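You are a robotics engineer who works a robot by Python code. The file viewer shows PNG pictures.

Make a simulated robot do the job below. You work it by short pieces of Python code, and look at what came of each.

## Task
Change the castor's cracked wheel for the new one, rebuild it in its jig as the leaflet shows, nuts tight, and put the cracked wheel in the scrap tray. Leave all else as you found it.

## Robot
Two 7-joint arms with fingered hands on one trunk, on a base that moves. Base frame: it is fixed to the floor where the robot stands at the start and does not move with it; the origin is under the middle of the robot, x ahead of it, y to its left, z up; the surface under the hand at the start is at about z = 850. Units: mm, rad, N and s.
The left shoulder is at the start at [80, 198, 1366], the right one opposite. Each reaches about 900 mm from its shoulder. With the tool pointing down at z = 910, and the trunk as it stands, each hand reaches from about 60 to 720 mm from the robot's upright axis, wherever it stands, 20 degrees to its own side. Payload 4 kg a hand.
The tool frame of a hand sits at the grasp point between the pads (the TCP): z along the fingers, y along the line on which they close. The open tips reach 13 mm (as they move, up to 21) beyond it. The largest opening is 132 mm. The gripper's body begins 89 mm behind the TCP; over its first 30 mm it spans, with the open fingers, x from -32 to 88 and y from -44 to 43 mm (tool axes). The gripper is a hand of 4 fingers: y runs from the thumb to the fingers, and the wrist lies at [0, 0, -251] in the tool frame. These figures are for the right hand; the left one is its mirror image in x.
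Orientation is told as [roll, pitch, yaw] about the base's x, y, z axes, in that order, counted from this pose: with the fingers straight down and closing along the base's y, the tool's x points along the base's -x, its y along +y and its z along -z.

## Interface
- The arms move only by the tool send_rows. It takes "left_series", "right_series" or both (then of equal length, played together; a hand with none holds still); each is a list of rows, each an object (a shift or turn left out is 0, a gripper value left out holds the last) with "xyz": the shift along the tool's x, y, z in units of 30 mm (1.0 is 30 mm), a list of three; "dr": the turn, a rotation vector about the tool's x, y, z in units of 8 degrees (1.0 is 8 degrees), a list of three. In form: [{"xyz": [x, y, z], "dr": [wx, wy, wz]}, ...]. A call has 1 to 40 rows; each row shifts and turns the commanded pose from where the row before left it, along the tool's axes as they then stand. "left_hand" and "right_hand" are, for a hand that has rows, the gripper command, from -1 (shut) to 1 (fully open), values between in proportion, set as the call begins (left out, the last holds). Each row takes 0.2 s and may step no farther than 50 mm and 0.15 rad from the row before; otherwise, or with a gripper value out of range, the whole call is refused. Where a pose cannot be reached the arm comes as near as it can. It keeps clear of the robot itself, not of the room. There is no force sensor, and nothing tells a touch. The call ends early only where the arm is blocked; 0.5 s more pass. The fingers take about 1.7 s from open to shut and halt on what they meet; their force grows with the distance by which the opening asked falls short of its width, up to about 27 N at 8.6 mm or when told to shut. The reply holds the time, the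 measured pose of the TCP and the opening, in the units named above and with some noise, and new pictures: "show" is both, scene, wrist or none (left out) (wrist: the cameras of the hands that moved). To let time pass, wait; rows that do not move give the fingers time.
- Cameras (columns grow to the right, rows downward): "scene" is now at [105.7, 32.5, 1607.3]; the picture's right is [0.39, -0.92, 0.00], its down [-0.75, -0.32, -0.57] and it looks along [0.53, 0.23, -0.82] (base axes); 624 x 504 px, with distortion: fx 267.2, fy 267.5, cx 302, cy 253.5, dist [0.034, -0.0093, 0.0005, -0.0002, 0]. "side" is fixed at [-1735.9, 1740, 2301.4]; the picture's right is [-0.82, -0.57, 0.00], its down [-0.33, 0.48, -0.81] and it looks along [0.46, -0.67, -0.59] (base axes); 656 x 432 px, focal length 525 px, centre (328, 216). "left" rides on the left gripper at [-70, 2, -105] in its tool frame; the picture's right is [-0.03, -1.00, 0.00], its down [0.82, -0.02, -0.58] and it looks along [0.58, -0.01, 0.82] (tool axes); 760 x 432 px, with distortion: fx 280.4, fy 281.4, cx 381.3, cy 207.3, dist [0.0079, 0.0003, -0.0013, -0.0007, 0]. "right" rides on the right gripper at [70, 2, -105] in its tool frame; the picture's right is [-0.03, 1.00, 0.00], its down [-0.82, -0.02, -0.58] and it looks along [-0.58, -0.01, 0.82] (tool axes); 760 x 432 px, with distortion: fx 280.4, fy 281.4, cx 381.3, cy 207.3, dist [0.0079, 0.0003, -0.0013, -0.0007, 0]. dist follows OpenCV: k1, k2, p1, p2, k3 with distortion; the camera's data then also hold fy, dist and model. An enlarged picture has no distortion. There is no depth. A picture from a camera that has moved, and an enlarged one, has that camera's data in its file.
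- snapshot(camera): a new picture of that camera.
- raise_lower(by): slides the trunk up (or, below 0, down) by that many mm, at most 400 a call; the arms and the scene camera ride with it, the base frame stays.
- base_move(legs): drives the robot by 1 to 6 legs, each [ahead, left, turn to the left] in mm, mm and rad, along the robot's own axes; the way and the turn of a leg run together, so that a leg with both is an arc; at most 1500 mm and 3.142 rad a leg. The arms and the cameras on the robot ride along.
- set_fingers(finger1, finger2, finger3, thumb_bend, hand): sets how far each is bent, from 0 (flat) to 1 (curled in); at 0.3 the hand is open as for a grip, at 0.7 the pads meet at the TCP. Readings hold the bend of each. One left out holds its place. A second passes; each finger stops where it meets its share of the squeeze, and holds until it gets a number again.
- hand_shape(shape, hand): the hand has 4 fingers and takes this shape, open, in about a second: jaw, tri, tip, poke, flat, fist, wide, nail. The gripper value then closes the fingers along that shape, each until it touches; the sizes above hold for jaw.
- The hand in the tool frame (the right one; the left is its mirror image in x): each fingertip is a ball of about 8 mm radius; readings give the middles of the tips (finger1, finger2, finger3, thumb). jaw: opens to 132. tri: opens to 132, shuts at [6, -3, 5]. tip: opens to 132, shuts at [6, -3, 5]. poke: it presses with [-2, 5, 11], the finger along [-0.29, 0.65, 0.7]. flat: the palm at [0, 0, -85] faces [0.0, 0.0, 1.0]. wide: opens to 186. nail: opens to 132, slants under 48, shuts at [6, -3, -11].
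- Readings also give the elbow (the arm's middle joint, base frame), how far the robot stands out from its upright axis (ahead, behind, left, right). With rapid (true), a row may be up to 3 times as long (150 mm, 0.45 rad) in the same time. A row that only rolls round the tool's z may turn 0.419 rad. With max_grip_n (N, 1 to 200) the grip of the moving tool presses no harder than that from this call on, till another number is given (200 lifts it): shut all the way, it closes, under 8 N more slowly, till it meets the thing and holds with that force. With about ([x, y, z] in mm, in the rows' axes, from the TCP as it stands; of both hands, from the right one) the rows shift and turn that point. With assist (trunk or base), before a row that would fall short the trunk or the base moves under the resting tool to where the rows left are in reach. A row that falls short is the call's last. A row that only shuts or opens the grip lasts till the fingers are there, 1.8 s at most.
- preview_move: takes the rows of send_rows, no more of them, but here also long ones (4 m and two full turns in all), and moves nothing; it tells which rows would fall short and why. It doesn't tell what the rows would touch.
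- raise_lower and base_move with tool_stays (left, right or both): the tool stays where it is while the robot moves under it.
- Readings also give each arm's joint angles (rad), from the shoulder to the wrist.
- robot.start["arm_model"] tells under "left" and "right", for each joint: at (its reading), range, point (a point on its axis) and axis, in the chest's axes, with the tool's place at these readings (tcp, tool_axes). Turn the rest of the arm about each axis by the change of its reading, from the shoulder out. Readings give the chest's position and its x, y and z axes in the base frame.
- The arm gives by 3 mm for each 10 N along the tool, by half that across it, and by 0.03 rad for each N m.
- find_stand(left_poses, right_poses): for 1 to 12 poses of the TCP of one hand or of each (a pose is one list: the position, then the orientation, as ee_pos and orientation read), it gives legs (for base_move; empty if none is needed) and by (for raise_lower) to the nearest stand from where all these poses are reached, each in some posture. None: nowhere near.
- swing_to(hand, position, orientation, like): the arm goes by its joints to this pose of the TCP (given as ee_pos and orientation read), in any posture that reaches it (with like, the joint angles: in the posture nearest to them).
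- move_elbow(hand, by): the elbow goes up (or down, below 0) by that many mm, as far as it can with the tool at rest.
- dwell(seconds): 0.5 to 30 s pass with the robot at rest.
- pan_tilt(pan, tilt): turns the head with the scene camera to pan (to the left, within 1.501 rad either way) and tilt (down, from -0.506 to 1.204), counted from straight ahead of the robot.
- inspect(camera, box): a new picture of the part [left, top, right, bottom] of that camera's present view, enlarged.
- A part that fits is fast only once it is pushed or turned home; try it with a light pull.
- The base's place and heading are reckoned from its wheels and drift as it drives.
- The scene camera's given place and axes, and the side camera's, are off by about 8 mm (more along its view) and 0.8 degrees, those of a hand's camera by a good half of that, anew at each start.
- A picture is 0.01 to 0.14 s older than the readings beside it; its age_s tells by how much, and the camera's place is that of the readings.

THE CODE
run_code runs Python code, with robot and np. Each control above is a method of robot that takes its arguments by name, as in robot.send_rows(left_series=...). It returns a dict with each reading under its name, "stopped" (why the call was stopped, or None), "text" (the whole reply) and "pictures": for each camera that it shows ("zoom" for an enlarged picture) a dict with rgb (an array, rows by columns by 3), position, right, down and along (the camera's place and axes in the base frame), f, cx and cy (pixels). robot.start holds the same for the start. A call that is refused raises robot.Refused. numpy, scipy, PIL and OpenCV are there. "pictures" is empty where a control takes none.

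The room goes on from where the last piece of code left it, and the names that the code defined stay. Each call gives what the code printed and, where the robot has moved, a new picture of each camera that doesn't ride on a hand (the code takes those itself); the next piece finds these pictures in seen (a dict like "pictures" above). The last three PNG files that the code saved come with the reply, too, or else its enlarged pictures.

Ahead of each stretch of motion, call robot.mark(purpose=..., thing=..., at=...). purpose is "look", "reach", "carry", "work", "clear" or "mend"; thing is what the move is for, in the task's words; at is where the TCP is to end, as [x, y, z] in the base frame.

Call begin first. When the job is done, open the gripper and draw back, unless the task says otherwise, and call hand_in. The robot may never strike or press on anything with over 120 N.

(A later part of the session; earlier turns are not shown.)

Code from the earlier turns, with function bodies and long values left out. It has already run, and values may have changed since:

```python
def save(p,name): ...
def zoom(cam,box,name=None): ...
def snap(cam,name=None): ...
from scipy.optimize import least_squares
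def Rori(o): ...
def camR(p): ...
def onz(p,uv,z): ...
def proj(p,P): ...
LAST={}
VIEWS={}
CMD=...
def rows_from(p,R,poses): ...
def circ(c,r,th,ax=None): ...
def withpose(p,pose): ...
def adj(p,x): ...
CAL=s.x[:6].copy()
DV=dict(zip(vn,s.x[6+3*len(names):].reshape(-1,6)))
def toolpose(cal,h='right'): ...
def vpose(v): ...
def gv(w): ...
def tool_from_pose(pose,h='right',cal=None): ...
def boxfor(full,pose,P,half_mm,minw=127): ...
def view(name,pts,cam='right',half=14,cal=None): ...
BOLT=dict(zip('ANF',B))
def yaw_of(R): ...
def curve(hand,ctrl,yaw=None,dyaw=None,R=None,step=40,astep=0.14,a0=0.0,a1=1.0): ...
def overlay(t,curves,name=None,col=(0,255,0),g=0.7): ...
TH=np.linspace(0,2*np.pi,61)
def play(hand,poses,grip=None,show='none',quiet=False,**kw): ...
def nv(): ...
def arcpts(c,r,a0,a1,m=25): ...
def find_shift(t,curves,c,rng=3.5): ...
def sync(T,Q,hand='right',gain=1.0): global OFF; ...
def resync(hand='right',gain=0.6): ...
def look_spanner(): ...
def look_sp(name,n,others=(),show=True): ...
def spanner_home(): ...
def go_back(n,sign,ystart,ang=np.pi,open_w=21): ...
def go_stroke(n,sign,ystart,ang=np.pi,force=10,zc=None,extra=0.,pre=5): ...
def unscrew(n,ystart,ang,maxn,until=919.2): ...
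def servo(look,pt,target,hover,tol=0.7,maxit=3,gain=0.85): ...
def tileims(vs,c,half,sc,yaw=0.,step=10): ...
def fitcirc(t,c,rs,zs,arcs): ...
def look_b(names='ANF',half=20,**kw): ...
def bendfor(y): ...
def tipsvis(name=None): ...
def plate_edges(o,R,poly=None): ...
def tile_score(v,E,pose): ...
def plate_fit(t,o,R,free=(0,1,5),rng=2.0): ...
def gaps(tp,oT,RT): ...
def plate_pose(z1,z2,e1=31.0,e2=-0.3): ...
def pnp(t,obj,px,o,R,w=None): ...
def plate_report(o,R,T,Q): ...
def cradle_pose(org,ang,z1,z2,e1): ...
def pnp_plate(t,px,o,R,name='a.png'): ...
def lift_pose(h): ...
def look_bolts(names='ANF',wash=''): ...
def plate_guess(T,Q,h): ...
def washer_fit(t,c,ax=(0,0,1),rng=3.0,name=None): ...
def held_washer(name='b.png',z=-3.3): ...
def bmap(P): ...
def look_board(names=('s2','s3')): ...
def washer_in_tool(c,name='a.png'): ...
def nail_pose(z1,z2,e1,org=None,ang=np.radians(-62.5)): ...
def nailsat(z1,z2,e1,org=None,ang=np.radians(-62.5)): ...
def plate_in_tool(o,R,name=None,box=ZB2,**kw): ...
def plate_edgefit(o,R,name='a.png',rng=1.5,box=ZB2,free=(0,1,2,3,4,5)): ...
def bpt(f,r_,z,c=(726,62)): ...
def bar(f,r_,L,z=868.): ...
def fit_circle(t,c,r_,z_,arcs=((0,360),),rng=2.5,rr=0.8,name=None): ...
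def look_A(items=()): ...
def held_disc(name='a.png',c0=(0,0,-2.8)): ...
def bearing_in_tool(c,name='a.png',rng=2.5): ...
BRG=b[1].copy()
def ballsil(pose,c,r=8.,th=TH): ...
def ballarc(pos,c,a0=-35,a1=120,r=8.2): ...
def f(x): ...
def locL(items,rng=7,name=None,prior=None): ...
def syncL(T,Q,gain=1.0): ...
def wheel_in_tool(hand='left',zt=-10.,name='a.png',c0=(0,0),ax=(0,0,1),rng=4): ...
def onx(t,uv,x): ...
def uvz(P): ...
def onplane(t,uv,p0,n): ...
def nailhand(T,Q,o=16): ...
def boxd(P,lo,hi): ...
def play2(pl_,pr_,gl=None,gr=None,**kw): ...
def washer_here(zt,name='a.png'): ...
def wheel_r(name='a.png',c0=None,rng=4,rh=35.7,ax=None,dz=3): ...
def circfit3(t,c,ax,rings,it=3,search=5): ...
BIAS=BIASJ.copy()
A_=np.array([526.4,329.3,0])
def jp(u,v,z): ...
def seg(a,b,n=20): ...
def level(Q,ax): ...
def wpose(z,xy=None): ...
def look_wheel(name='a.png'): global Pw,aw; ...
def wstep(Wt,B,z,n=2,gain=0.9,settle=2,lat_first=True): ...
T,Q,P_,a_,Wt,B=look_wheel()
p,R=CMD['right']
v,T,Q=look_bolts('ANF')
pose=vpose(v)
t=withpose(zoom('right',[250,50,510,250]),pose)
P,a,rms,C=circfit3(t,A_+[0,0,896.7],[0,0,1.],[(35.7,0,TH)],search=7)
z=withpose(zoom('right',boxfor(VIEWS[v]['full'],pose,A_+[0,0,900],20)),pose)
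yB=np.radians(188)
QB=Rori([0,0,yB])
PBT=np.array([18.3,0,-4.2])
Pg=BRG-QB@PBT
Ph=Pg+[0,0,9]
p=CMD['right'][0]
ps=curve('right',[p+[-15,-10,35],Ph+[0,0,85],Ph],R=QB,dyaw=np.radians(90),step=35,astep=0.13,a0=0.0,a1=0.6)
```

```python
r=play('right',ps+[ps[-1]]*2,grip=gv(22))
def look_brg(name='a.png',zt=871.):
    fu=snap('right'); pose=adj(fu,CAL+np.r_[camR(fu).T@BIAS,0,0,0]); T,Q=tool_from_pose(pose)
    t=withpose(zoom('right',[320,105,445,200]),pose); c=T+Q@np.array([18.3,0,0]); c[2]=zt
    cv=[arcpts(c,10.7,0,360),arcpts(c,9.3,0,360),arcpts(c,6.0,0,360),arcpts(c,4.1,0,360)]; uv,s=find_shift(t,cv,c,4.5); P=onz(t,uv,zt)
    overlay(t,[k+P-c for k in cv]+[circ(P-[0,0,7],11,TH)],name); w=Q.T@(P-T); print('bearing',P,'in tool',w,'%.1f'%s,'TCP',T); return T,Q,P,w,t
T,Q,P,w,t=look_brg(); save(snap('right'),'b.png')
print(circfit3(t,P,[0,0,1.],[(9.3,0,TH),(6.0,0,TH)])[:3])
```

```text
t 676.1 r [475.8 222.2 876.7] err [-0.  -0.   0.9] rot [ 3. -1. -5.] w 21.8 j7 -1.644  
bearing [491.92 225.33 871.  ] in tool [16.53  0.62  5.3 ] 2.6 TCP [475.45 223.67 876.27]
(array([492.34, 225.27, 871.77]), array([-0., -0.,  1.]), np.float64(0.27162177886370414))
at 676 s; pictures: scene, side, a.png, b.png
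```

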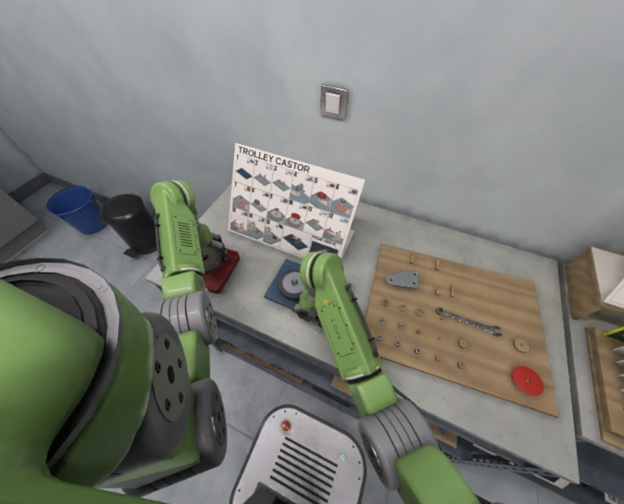

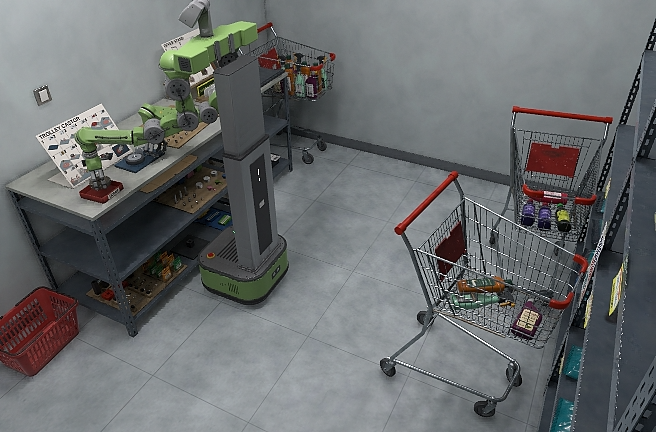

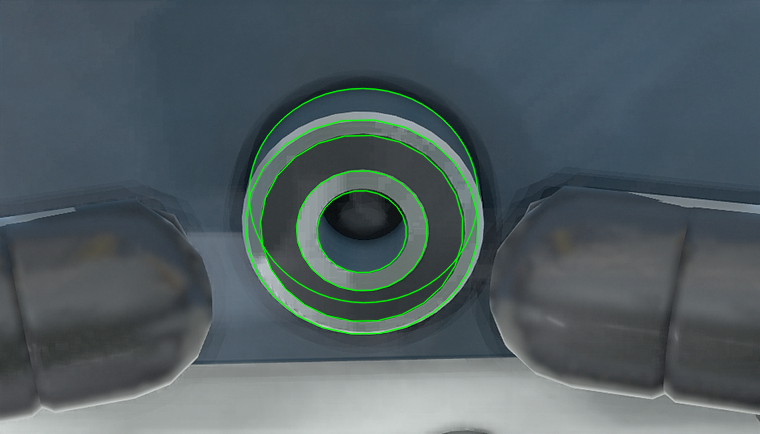

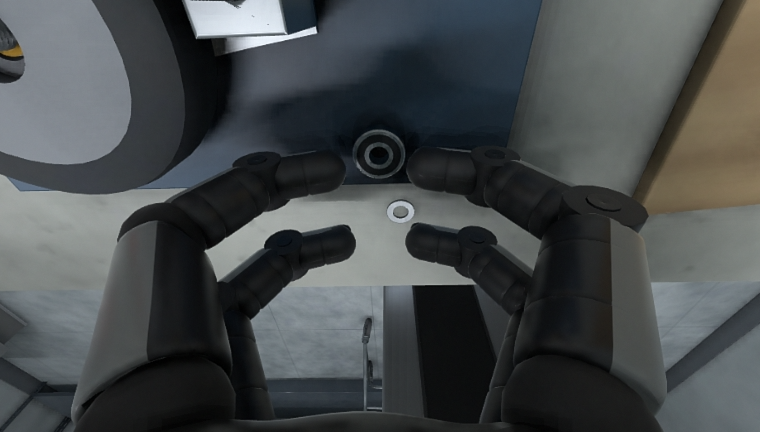

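```python
p,R=CMD['right']; d=Q@np.array([-1.5,0.6,9.6]); 
r=play('right',[(p+[d[0],d[1],d[2]*0.5],R),(p+d,R),(p+d,R),(p+d,R)])
T,Q,P,w,t=look_brg()
Pf=circfit3(t,P,[0,0,1.],[(9.3,0,TH),(6.0,0,TH)])[0]; print(Pf,Q.T@(Pf-T))
```

```text
t 677.4 r [475.4 222.1 865.6] err [ 0.9  0.6 -0.6] rot [ 1. -1. -5.] w 21.8 j7 -1.613  
bearing [492.97 223.09 871.  ] in tool [17.87  0.32 -5.59] 2.6 TCP [475.23 221.02 865.37]
[493.24 223.1  871.36] [18.14  0.35 -5.95]
at 677 s; pictures: scene, side, a.png
```

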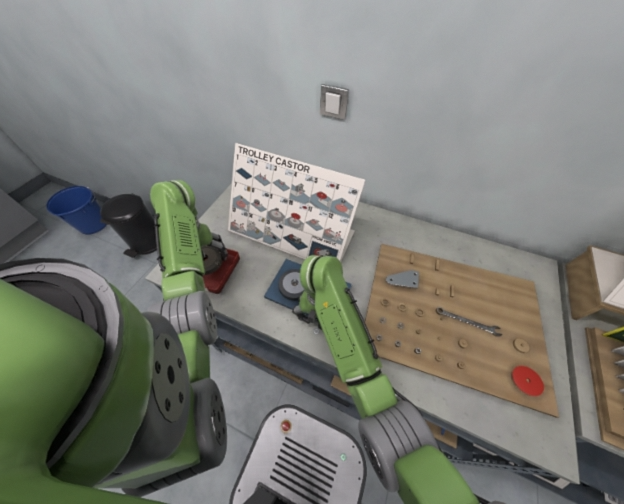

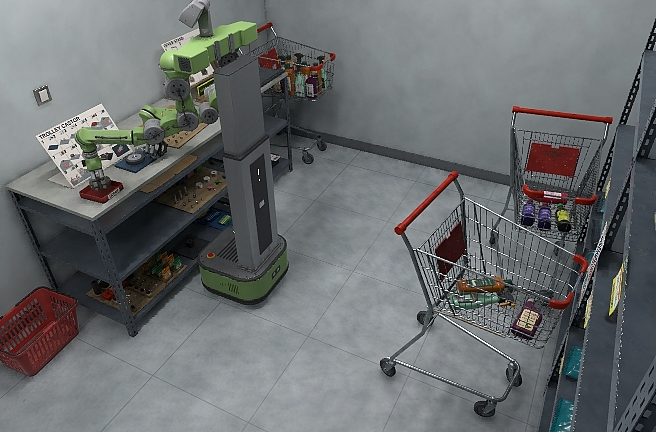

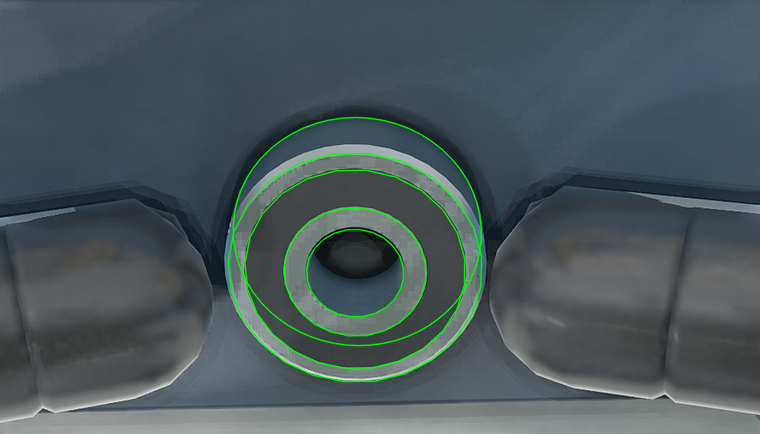

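```python
p,R=CMD['right']; p=p+[0,0,0.9]
r=play('right',[(p,R)]*2,grip=-1,max_grip_n=3); print(LAST['right_fingertips'])
def held_brg(name='a.png',c=(18.2,0.2,-4.5)):
    t=withpose(zoom('right',[315,110,450,205]),toolpose(CAL)); c=np.array(c,float)
    cv=[arcpts(c,10.5,-60,60),arcpts(c,9.3,-60,60),arcpts(c,6.0,0,360),arcpts(c,9.3,150,210)]; uv,s=find_shift(t,cv,c,3); P=onz(t,uv,c[2])
    aa=lambda a,b:np.radians(np.arange(a,b,4.))
    th0=np.degrees(np.arctan2(*(circ([0,0,0],1,np.array([0.]))[0][[1,0]]))); sgn=np.sign(np.cross(circ([0,0,0],1,np.array([0.]))[0],circ([0,0,0],1,np.array([0.1]))[0])[2])
    th=lambda a,b:np.radians(sgn*(np.arange(a,b,4.)-th0))
    P2,a,rms,C=circfit3(t,P,[0,0,1.],[(9.3,0,th(-55,55)),(9.3,0,th(145,215)),(6.0,0,TH),(11.0,-6.4,th(-45,45))],search=4)
    overlay(t,C,name); print('bearing top in tool',P,'free fit',P2,'axis',(a*1000).round(0),'score %.1f rms %.2f'%(s,rms)); return P,P2,a
held_brg('a.png')
robot.mark(purpose='carry',thing='top bearing',at=list(A_+[0,0,898.7]-QB@np.array([18.3,0,-4.2])))
r=play('right',[(p+[0,0,3],R),(p+[0,0,7],R)],max_grip_n=2); print(LAST['right_fingertips'])
held_brg('b.png')
```

```text
t 678.5 r [474.  222.1 864.6] err [-0.5  0.6 -2.5] rot [ 1. -1. -5.] w 9.5 j7 -1.613  
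[[18.6, 17.1, -10.9], [-17.3, 6.8, -9.6], [-16.9, -7.4, -9.8], [17.9, -17.9, -11.4]]
bearing top in tool [18.34 -0.02 -4.5 ] free fit [18.98  0.05 -5.89] axis [   5.    1. 1000.] score 2.8 rms 0.25
t 679.5 r [475.3 222.6 872.6] err [ 0.8  1.1 -1.5] rot [ 3. -1. -5.] w 7.2 j7 -1.632  
[[17.7, 16.5, -10.5], [-18.5, 5.4, -10.7], [-18.3, -5.7, -10.8], [17.6, -14.5, -10.8]]
bearing top in tool [18.74  0.46 -4.5 ] free fit [18.84  0.47 -4.58] axis [  19.   25. 1000.] score 2.8 rms 0.26
at 680 s; pictures: scene, side, a.png, b.png
```

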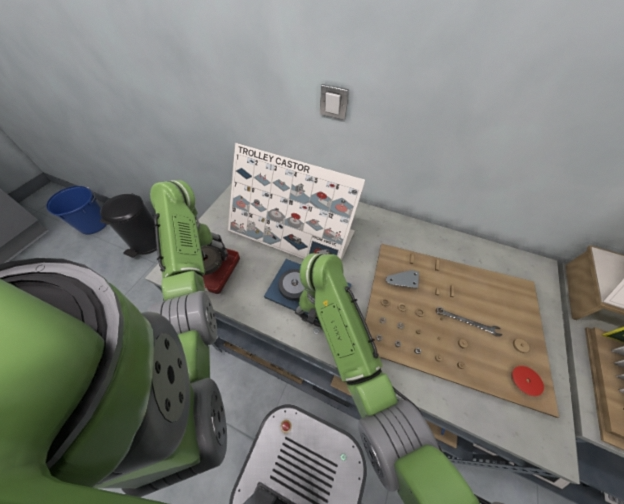

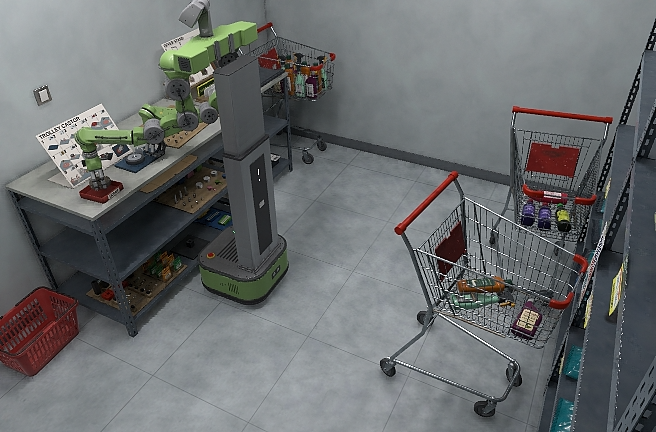

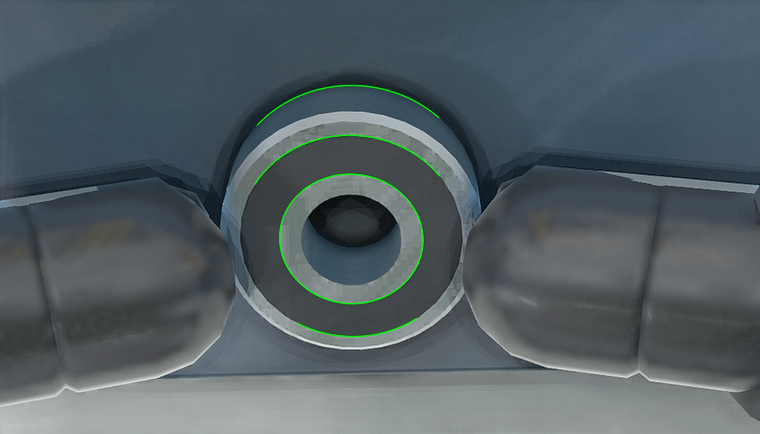

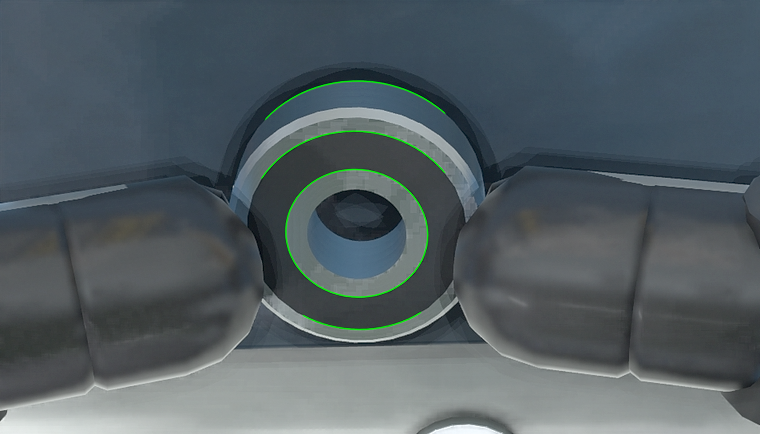

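```python
resync(gain=0.4)
PBc=np.array([18.8,0.5,2.5])  # bottom centre
Ph=A_+[0,0,923.5]-QB@PBc; p=CMD['right'][0]
ps=curve('right',[p+[0,0,70],Ph+[-8,-25,22],Ph],yaw=yB,step=32)
print([x[0].round(0).tolist() for x in ps])
r=play('right',ps+[ps[-1]]*2)
P1,P2,ab=held_brg('a.png')
v=nv(); view(v,[A_+[0,0,897]],half=45); fu=VIEWS[v]['full']; save(fu,'b.png')
pose=adj(fu,CAL+np.r_[camR(fu).T@BIAS,0,0,0]); T,Q=tool_from_pose(pose); print('TCP',T,'bearing bottom',T+Q@(P2+7*ab))
overlay(withpose(VIEWS[v]['tiles'][0],pose),[circ(A_+[0,0,897],35.7,TH),circ(A_+[0,0,897],11.4,TH),circ(BOLT['A'],3.1,TH),circ(A_+[0,0,891.7],6,TH)],'c.png')
```

```text
[[475.0, 223.0, 888.0], [479.0, 235.0, 915.0], [486.0, 259.0, 932.0], [495.0, 287.0, 938.0], [504.0, 315.0, 933.0], [508.0, 327.0, 926.0]]
t 681.3 r [507.3 326.9 925.6] err [-0.4 -0.3 -0.4] rot [ 1. -1. -5.] w 7.1 j7 -1.52  
bearing top in tool [18.84  0.67 -4.5 ] free fit [18.91  0.7  -4.57] axis [  21.    9. 1000.] score 2.8 rms 0.34
TCP [505.94 325.11 925.98] bearing bottom [524.92 326.95 923.58]
at 681 s; pictures: scene, side, a.png, b.png, c.png
```

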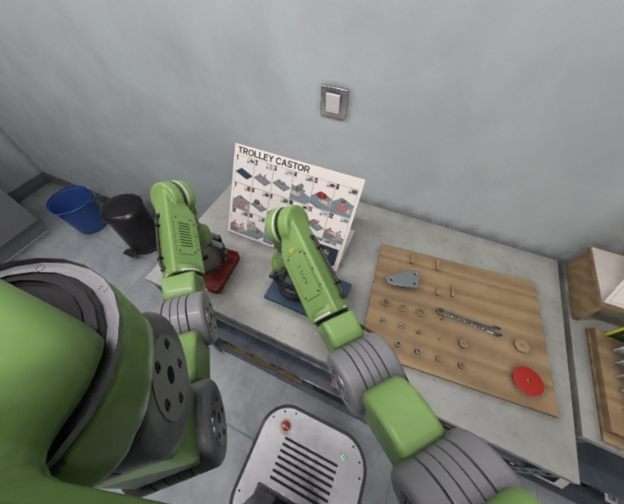

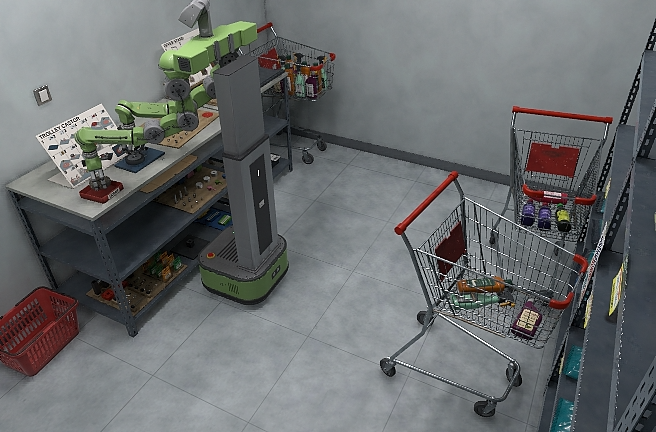

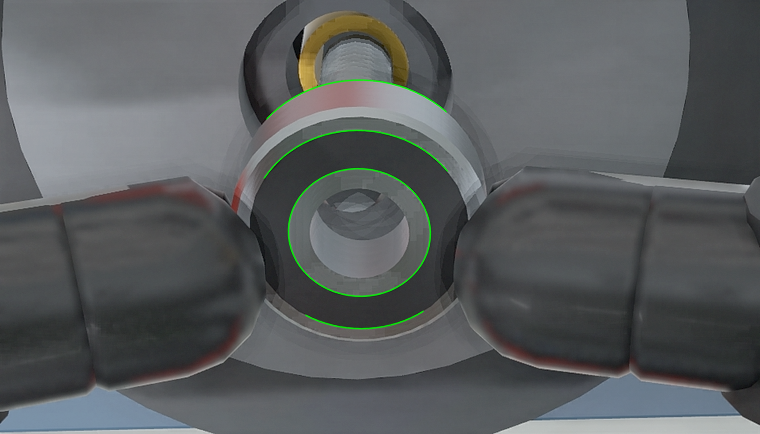

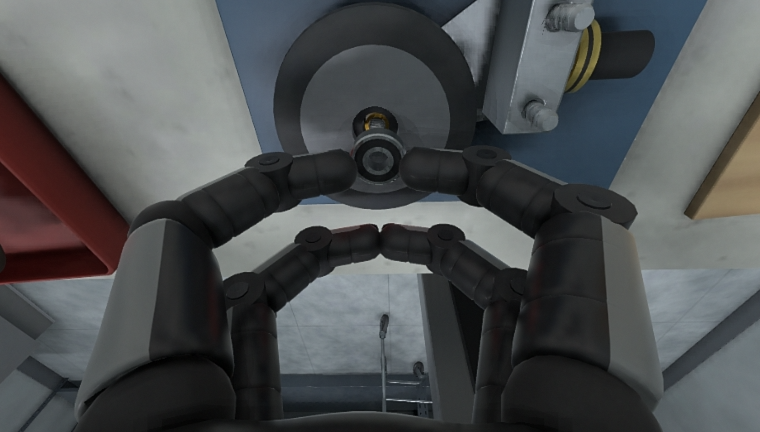

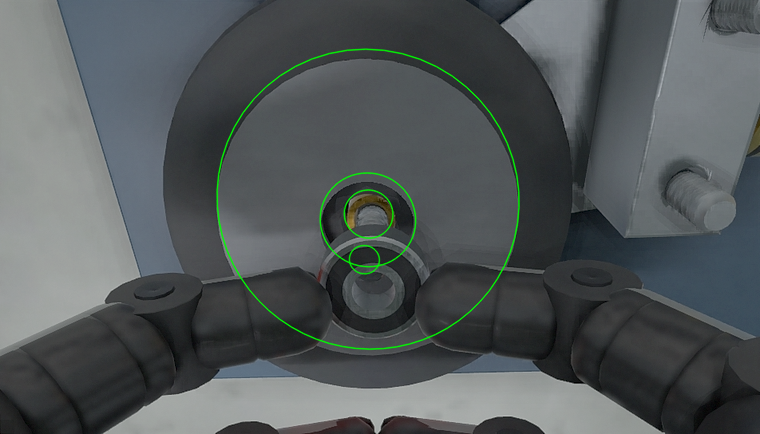

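```python
HUB=np.array([526.4,329.8,896.9])
def look_axle(name='c.png',extra=()):
    v=nv(); view(v,[BOLT['N'],BOLT['F']],half=18); fu=VIEWS[v]['full']
    VIEWS[v]['tiles']+= [zoom('right',[290,35,465,150]),zoom('right',[340,95,415,190])]
    pose=adj(fu,CAL+np.r_[camR(fu).T@BIAS,0,0,0]); O=[]; tl=VIEWS[v]['tiles']
    b=np.degrees(np.arctan2(*(pose[0]-HUB)[[1,0]])); SP=A_+[0,0,891.7]
    for t,c,cv,n in ((tl[0],BOLT['N'],[circ(BOLT['N'],3.1,TH)],'N'),(tl[1],BOLT['F'],[circ(BOLT['F'],3.1,TH)],'F'),(tl[2],HUB,[arcpts(HUB,35.7,b-100,b+100)],'hub'),(tl[3],SP,[arcpts(SP,6,b-90,b+90),arcpts(SP,4.3,b-70,b+70)],'sp')):
        if n in extra: continue
        uv,s=find_shift(withpose(t,pose),cv,c,4.0); O.append((t,uv,c,n,s))
    D0=np.r_[camR(fu).T@BIAS,0,0,0]
    def f(D):
        ps=adj(fu,CAL+D); return np.concatenate([(D-D0)[:3]/1.2,D[3:]/3]+[(proj(withpose(o[0],ps),o[2])-o[1])/(o[0]['f']/1200.) for o in O])
    s=least_squares(f,D0,loss='soft_l1'); DV[v]=s.x; pose=vpose(v); T,Q=tool_from_pose(pose)
    overlay(withpose(tl[3],pose),[circ(HUB,11.4,TH),circ(SP,6,TH),circ(BOLT['A'],3.1,TH)],name)
    print(v,'TCP',T,'bias',camR(fu)@s.x[:3],s.x[3:],[(o[3],round(float(o[4]),1),np.round(s.fun[6+2*i:8+2*i],1).tolist()) for i,o in enumerate(O)]); return v,T,Q
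v,T,Q=look_axle(); print('bearing bottom',T+Q@(P2+7*ab),'bolt in tool',Q.T@(BOLT['A']-T))
```

```text
w204 TCP [507.72 326.06 924.58] bias [ 2.73 -1.94 -1.73] [ 2.38 -0.7   5.36] [('N', 1.9, [0.3, 4.5]), ('F', 1.9, [-0.4, -0.3]), ('hub', 2.7, [1.8, 0.1]), ('sp', 2.1, [-1.0, -1.9])]
bearing bottom [526.72 327.81 922.23] bolt in tool [18.93 -0.8   5.15]
at 681 s; pictures: c.png
```

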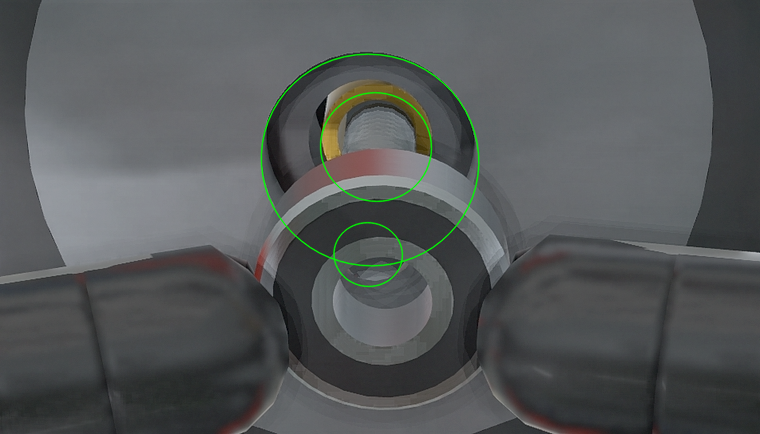

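```python
tt_=withpose(VIEWS[v]['tiles'][3],toolpose(CAL))
for z in (4,5,6):
    print(z,onz(tt_,np.array([379,280.]),z)+[3.1,0,0], 'shank',onz(tt_,np.array([381,130.]),30.))
p,R=CMD['right']; d=Q@np.array([0.4,-0.6,0])
r=play('right',[(p+d,R),(p+d-[0,0,2],R),(p+d-[0,0,4.5],R),(p+d-[0,0,7.5],R),(p+d-[0,0,7.5],R)])
P1,P2,ab=held_brg('a.png'); print(LAST['right_fingertips'])
```

```text
4 [20.05  0.17  4.  ] shank [21.78 -0.01 30.  ]
5 [19.57  0.13  5.  ] shank [21.78 -0.01 30.  ]
6 [19.1   0.09  6.  ] shank [21.78 -0.01 30.  ]
t 682.5 r [507.9 328.4 917.8] err [-0.1  0.6 -0.7] rot [ 1. -1. -5.] w 7.2 j7 -1.492  
bearing top in tool [19.66  0.8  -4.5 ] free fit [20.44  0.87 -6.77] axis [   7.    3. 1000.] score 1.8 rms 1.20
[[17.7, 16.5, -10.5], [-18.5, 5.4, -10.7], [-18.3, -5.7, -10.8], [17.6, -14.5, -10.8]]
at 683 s; pictures: scene, side, a.png
```

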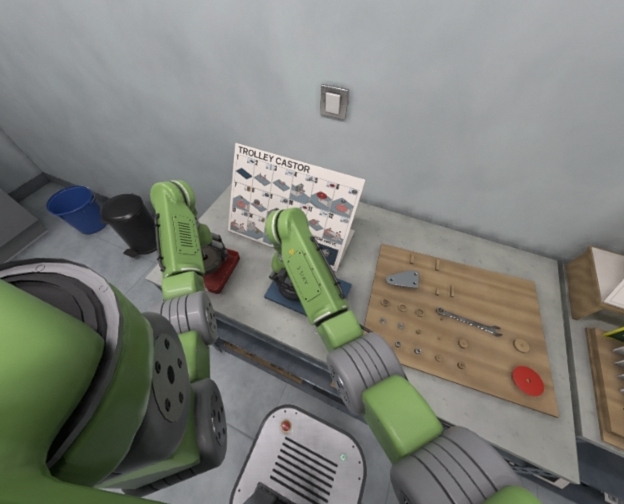

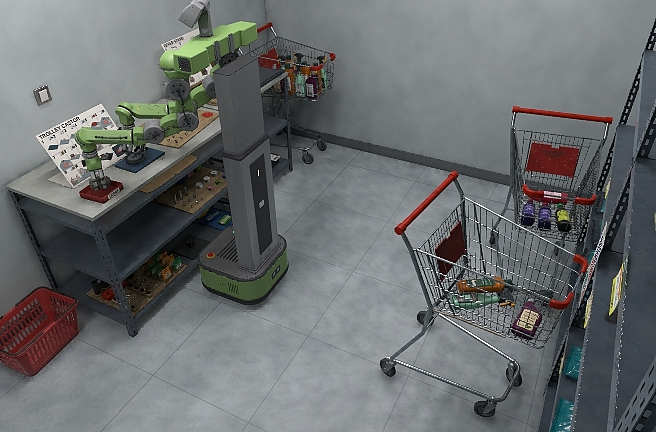

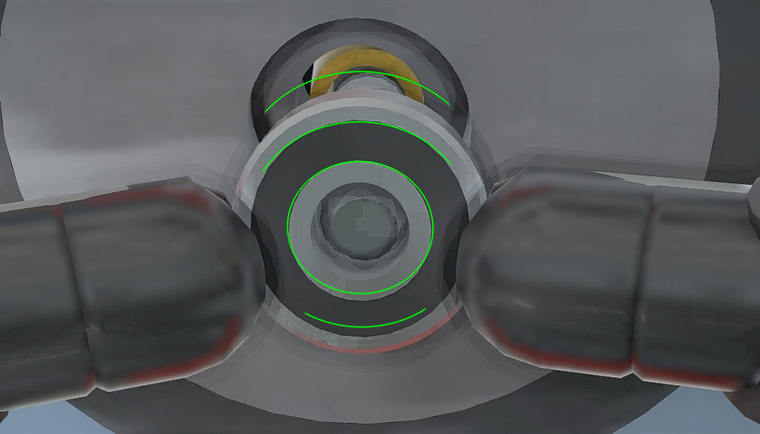

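```python
v,T,Q=look_axle(extra=('sp',)); print('bolt in tool',Q.T@(BOLT['A']-T))
t=withpose(zoom('right',[345,130,415,190]),toolpose(CAL))
for z in (-3,-2,-1,0):
    b=fit_circle(t,[19,0.7,z],3.0,z,rng=2,rr=0.4); print(z,b)
th0=np.degrees(np.arctan2(*(circ([0,0,0],1,np.array([0.]))[0][[1,0]])))
for a0 in (0.2,0.3,0.4):
    ax=np.array([-np.sin(a0),0,np.cos(a0)]); c=np.array([19.5,0.8,-4.5]); uv,s=find_shift(t,[circ(c,6,TH,ax),circ(c,9.3,TH,ax)],c,3); c=onz(t,uv,-4.5)
    P2,a,rms,C=circfit3(t,c,ax,[(9.3,0,TH),(6.0,0,TH)],search=6); print(a0,P2,a,rms)
overlay(t,C,'a.png'); save(zoom('side',[126,146,142,158]),'b.png')
```

```text
w205 TCP [508.21 327.44 917.03] bias [ 1.05 -2.55 -0.93] [-0.49  1.69 -0.24] [('N', 1.9, [-0.6, 2.8]), ('F', 1.8, [-0.1, -1.3]), ('hub', 2.7, [1.1, 0.0])]
bolt in tool [18.29  0.6  -2.43]
-3 (np.float64(1.9838535484833597), array([18.99,  0.69, -3.  ]), np.float64(3.2000000000000006))
-2 (np.float64(1.9850279398160464), array([18.52,  0.93, -2.  ]), np.float64(3.400000000000001))
-1 (np.float64(2.087966536800727), array([17.53,  1.  , -1.  ]), np.float64(3.0000000000000004))
0 (np.float64(2.2408788863710143), array([17.05,  0.97,  0.  ]), np.float64(3.0000000000000004))
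0.2 [18.94  0.76 -4.21] [-0.22  0.02  0.97] 0.3811271423608185
0.3 [18.93  0.76 -4.2 ] [-0.22  0.02  0.97] 0.3813387311804848
0.4 [18.93  0.76 -4.2 ] [-0.23  0.02  0.97] 0.37994598274109476
at 683 s; pictures: c.png, a.png, b.png
```

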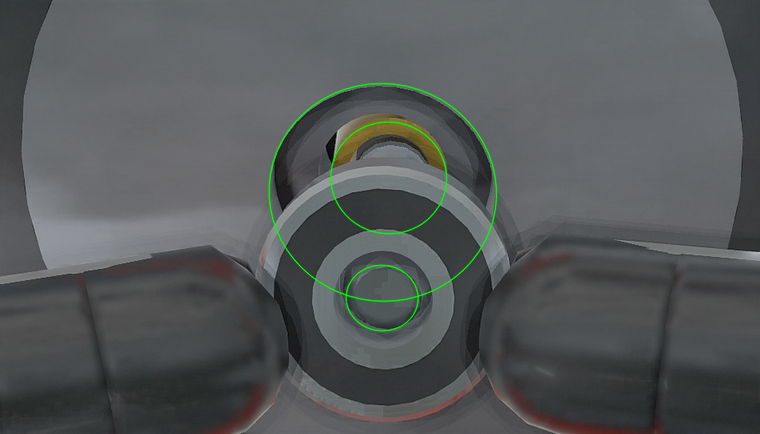

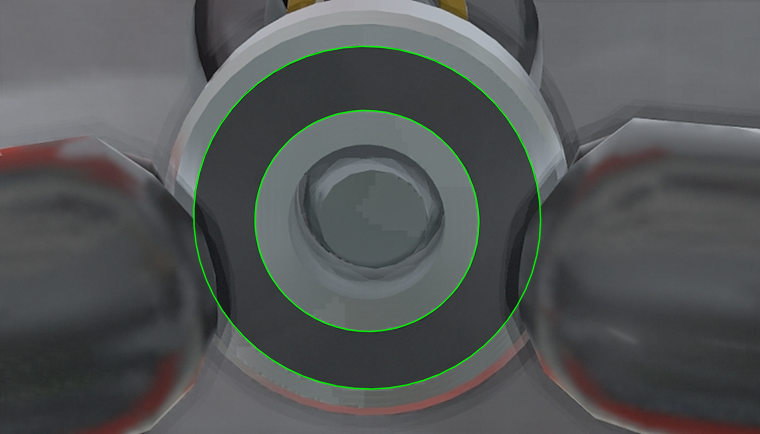

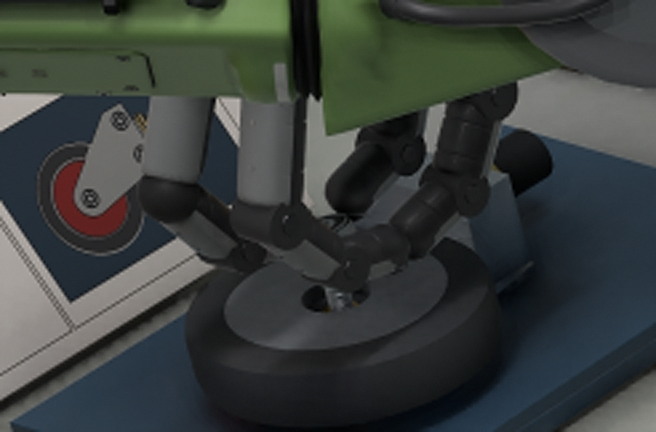

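```python
p,R=CMD['right']; d=Q@np.array([-0.4,0,0])
r=play('right',[(p+d-[0,0,1.5],R),(p+d-[0,0,3],R),(p+d-[0,0,5],R),(p+d-[0,0,5],R)])
def brg_pose(c,name='a.png'):
    t=withpose(zoom('right',[345,130,415,190]),toolpose(CAL)); best=(9,)
    th=np.radians(np.arange(0,360,4.))
    for a0 in (-0.1,0.0,0.1,0.2,0.3):
        ax=np.array([-np.sin(a0),0,np.cos(a0)]); cv=[circ(c,9.3,TH,ax),circ(c,6,TH,ax)]; uv,s=find_shift(t,cv,np.array(c,float),2.5); c1=onz(t,uv,c[2])
        P2,a,rms,C=circfit3(t,c1,ax,[(9.3,0,TH),(6.0,0,TH)],search=6)
        if rms<best[0]: best=(rms,P2,a,C)
    overlay(t,best[3],name); print('bearing',best[1],best[2],'rms %.2f'%best[0]); return best[1],best[2]
P2,ab=brg_pose([18.9,0.8,-4.4]); v,T,Q=look_axle(extra=('sp',)); print('bolt in tool',Q.T@(BOLT['A']-T),'bearing top',T+Q@P2); print(LAST['right_fingertips'])
```

```text
t 683.4 r [509.7 329.1 911.9] err [ 2.   1.4 -1.6] rot [ 1. -1. -5.] w 7.2 j7 -1.478  
bearing [18.66  0.79 -4.34] [-0.12  0.01  0.99] rms 0.38
w206 TCP [508.05 327.58 911.3 ] bias [ 1.28 -2.78 -0.79] [-1.79  3.25 -0.87] [('N', 1.9, [0.7, 3.6]), ('F', 1.7, [-0.9, -0.8]), ('hub', 2.6, [0.4, -0.3])]
bolt in tool [18.42  0.78 -8.2 ] bearing top [526.64 329.36 915.64]
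[[17.7, 16.5, -10.5], [-18.5, 5.4, -10.7], [-18.3, -5.7, -10.8], [17.6, -14.5, -10.8]]
at 683 s; pictures: scene, side, a.png, c.png
```

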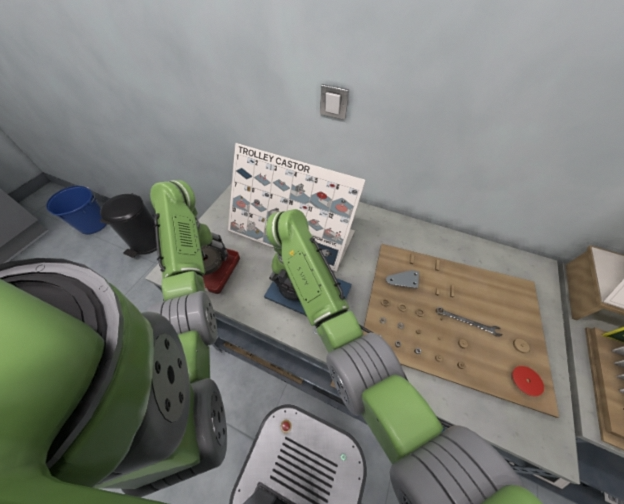

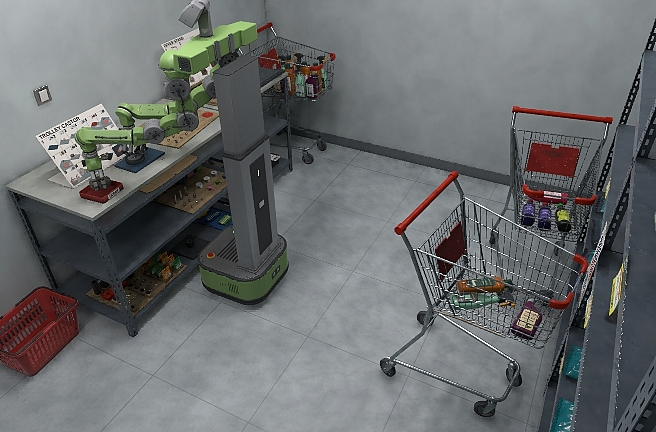

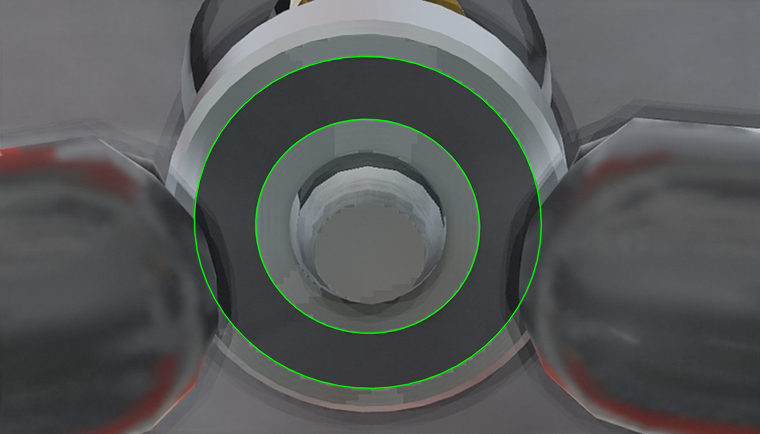

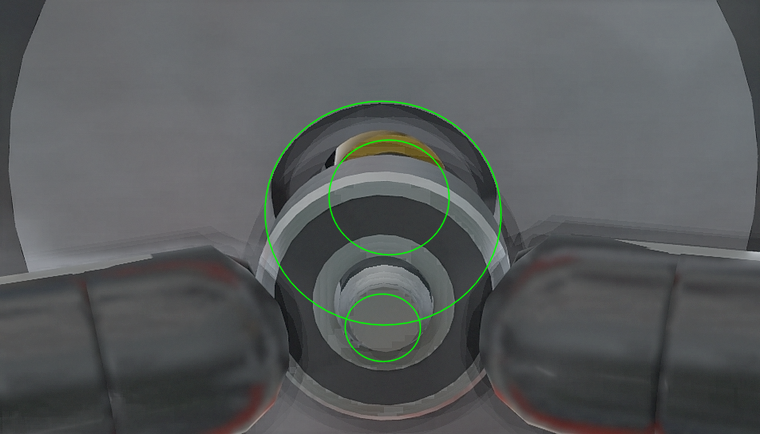

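```python
p,R=CMD['right']
r=play('right',[(p-[0,0,d],R) for d in (2.5,5,8,11,11)])
P2,ab=brg_pose([18.7,0.8,-4.4]); v,T,Q=look_axle(extra=('sp',)); print('bolt in tool',Q.T@(BOLT['A']-T),'bearing top',T+Q@P2,'bottom',T+Q@(P2+7*ab)); print(LAST['right_fingertips'])
```

```text
t 684.5 r [509.9 327.7 902.3] err [ 2.2 -0.  -0.2] rot [ 1. -1. -5.] w 5.9 j7 -1.452  
bearing [18.6   0.46 -3.59] [-0.11  0.03  0.99] rms 0.50
w207 TCP [508.05 327.31 901.21] bias [ 1.78 -2.46 -1.06] [-1.28  2.07  0.41] [('N', 1.9, [1.4, 5.0]), ('F', 1.6, [-1.1, -0.5]), ('hub', 2.4, [0.1, -0.7])]
bolt in tool [ 18.47   0.44 -18.28] bearing top [526.54 329.37 904.8 ] bottom [525.81 329.07 897.85]
[[18.1, 16.3, -9.9], [-18.5, 5.4, -10.7], [-18.4, -6.0, -10.0], [18.4, -15.2, -9.9]]
at 685 s; pictures: scene, side, a.png, c.png
```

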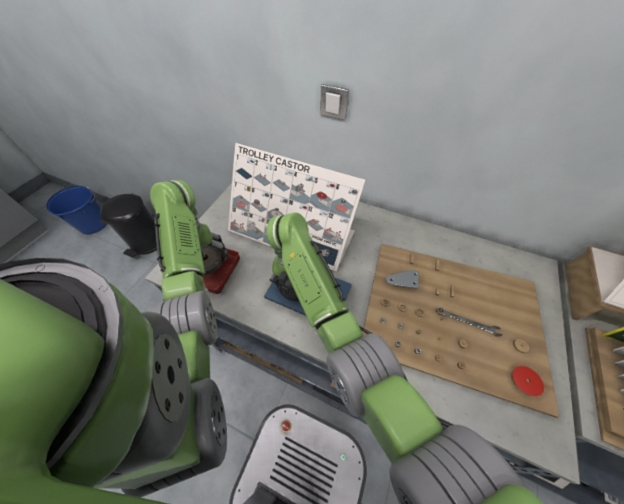

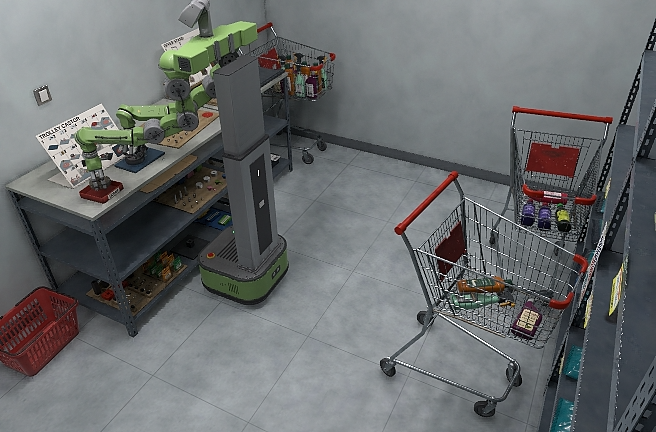

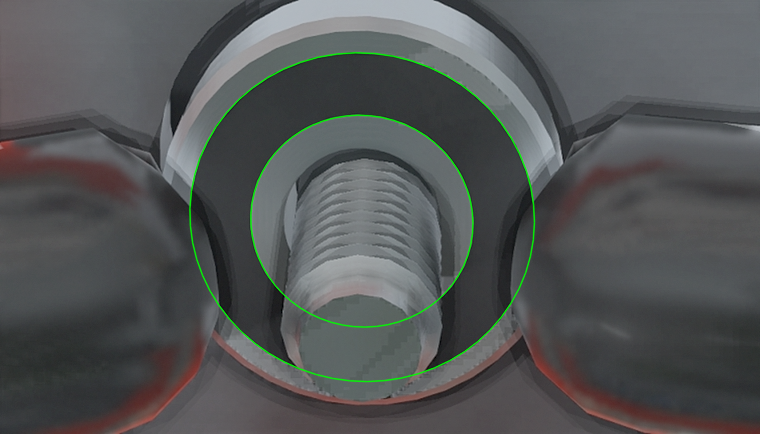

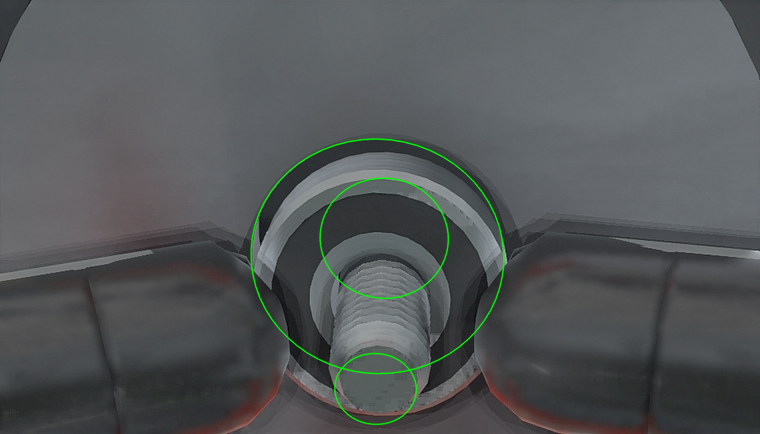

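```python
p,R=CMD['right']; p=p-[0,0,1.0]
robot.mark(purpose='clear',thing='top bearing',at=list(p))
r=play('right',[(p,R)]*3,grip=gv(22),max_grip_n=9)
v,T,Q=look_axle(extra=('sp',)); t=withpose(zoom('right',[335,115,425,190]),vpose(v))
best=(9,)
for z in (898.7,901,903.7):
    c=A_+[0,0,z]; cv=[arcpts(c,9.3,-100,100),arcpts(c,6,-100,100)]; uv,s=find_shift(t,cv,c,2); c1=onz(t,uv,z); P2,a,rms,C=circfit3(t,c1,[0,0,1.],[(9.3,0,TH),(6.0,0,TH)],search=6); print(P2,a,rms)
overlay(t,[circ(A_+[0,0,898.7],9.3,TH),circ(HUB,11.4,TH)],'a.png'); save(zoom('side',[126,146,142,158]),'b.png')
```

```text
t 685.6 r [507.5 329.2 901.4] err [-0.2  1.5 -0.1] rot [ 1. -1. -5.] w 18.6 j7 -1.449  
w208 TCP [507.92 328.45 900.5 ] bias [ 1.57 -3.2  -1.88] [-2.12  5.27 -1.29] [('N', 1.9, [0.5, 2.4]), ('F', 1.7, [-0.8, -0.8]), ('hub', 1.7, [0.5, -0.2])]
[525.62 329.34 901.18] [-0.01  0.09  1.  ] 0.6205190361008162
[525.62 329.34 901.19] [-0.01  0.09  1.  ] 0.6236837080085289
[525.43 329.37 901.35] [0.1  0.1  0.99] 1.153474942570183
at 686 s; pictures: scene, side, c.png, a.png, b.png
```

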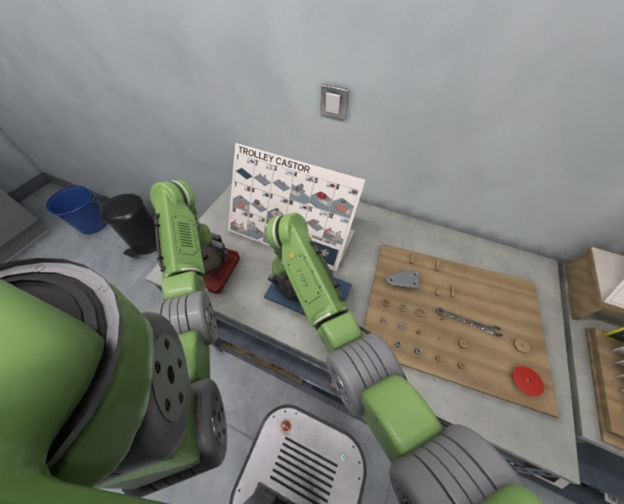

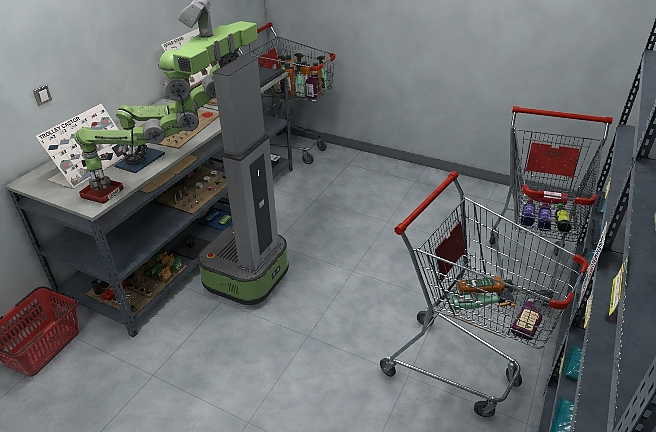

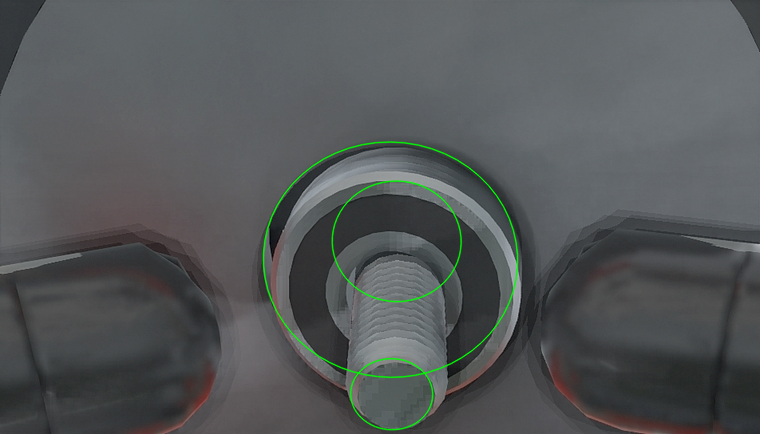

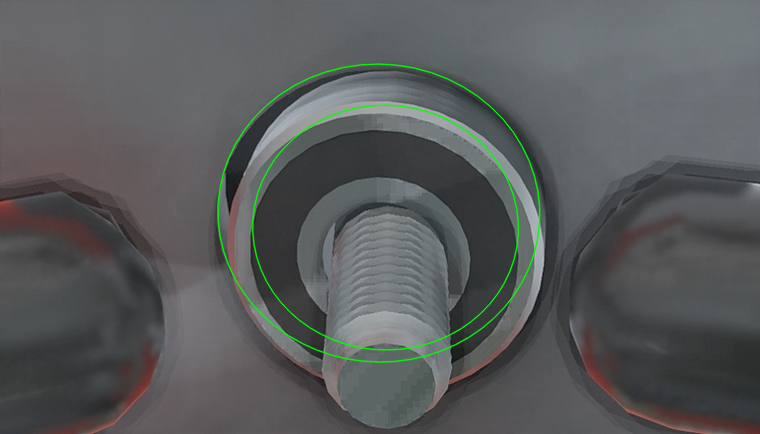

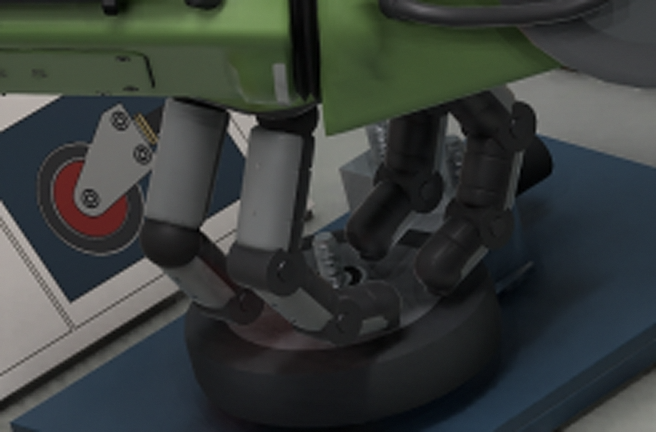

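```python
t=withpose(zoom('right',[345,125,415,185]),vpose(v)); save(t,'a.png')
th0=np.degrees(np.arctan2(*(circ([0,0,0],1,np.array([0.]))[0][[1,0]]))); sgn=np.sign(np.cross(circ([0,0,0],1,np.array([0.]))[0],circ([0,0,0],1,np.array([0.1]))[0])[2])
thb=lambda a,b:np.radians(sgn*(np.arange(a,b,4.)-th0))
P2,a,rms,C=circfit3(t,[525.6,329.3,901.2],[0,0.09,1.],[(9.3,0,thb(8-135,8+135)),(6.0,0,thb(8-110,8+110)),(11,6.4,thb(8-40,8+40))],search=6); print(P2,a,rms)
Ps,as_,rms,C2=circfit3(t,HUB,[0,0,1.],[(11.45,0,thb(8-60,8+100))],search=8); print('seat',Ps,rms)
overlay(t,C+C2,'b.png')
th_=withpose(zoom('right',[265,50,495,260]),vpose(v)); print('hub',circfit3(th_,HUB,[0,0,1.],[(35.7,0,thb(8-80,8+80))],search=8)[:3]); save(th_,'c.png')
```

```text
[525.59 329.34 901.2 ] [-0.    0.09  1.  ] 0.5017350776034983
seat [530.02 329.2  907.55] 1.5119271348283985
hub (array([526.2 , 329.92, 897.3 ]), array([ 0.01, -0.  ,  1.  ]), np.float64(0.2604433769589497))
at 686 s; pictures: a.png, b.png, c.png
```

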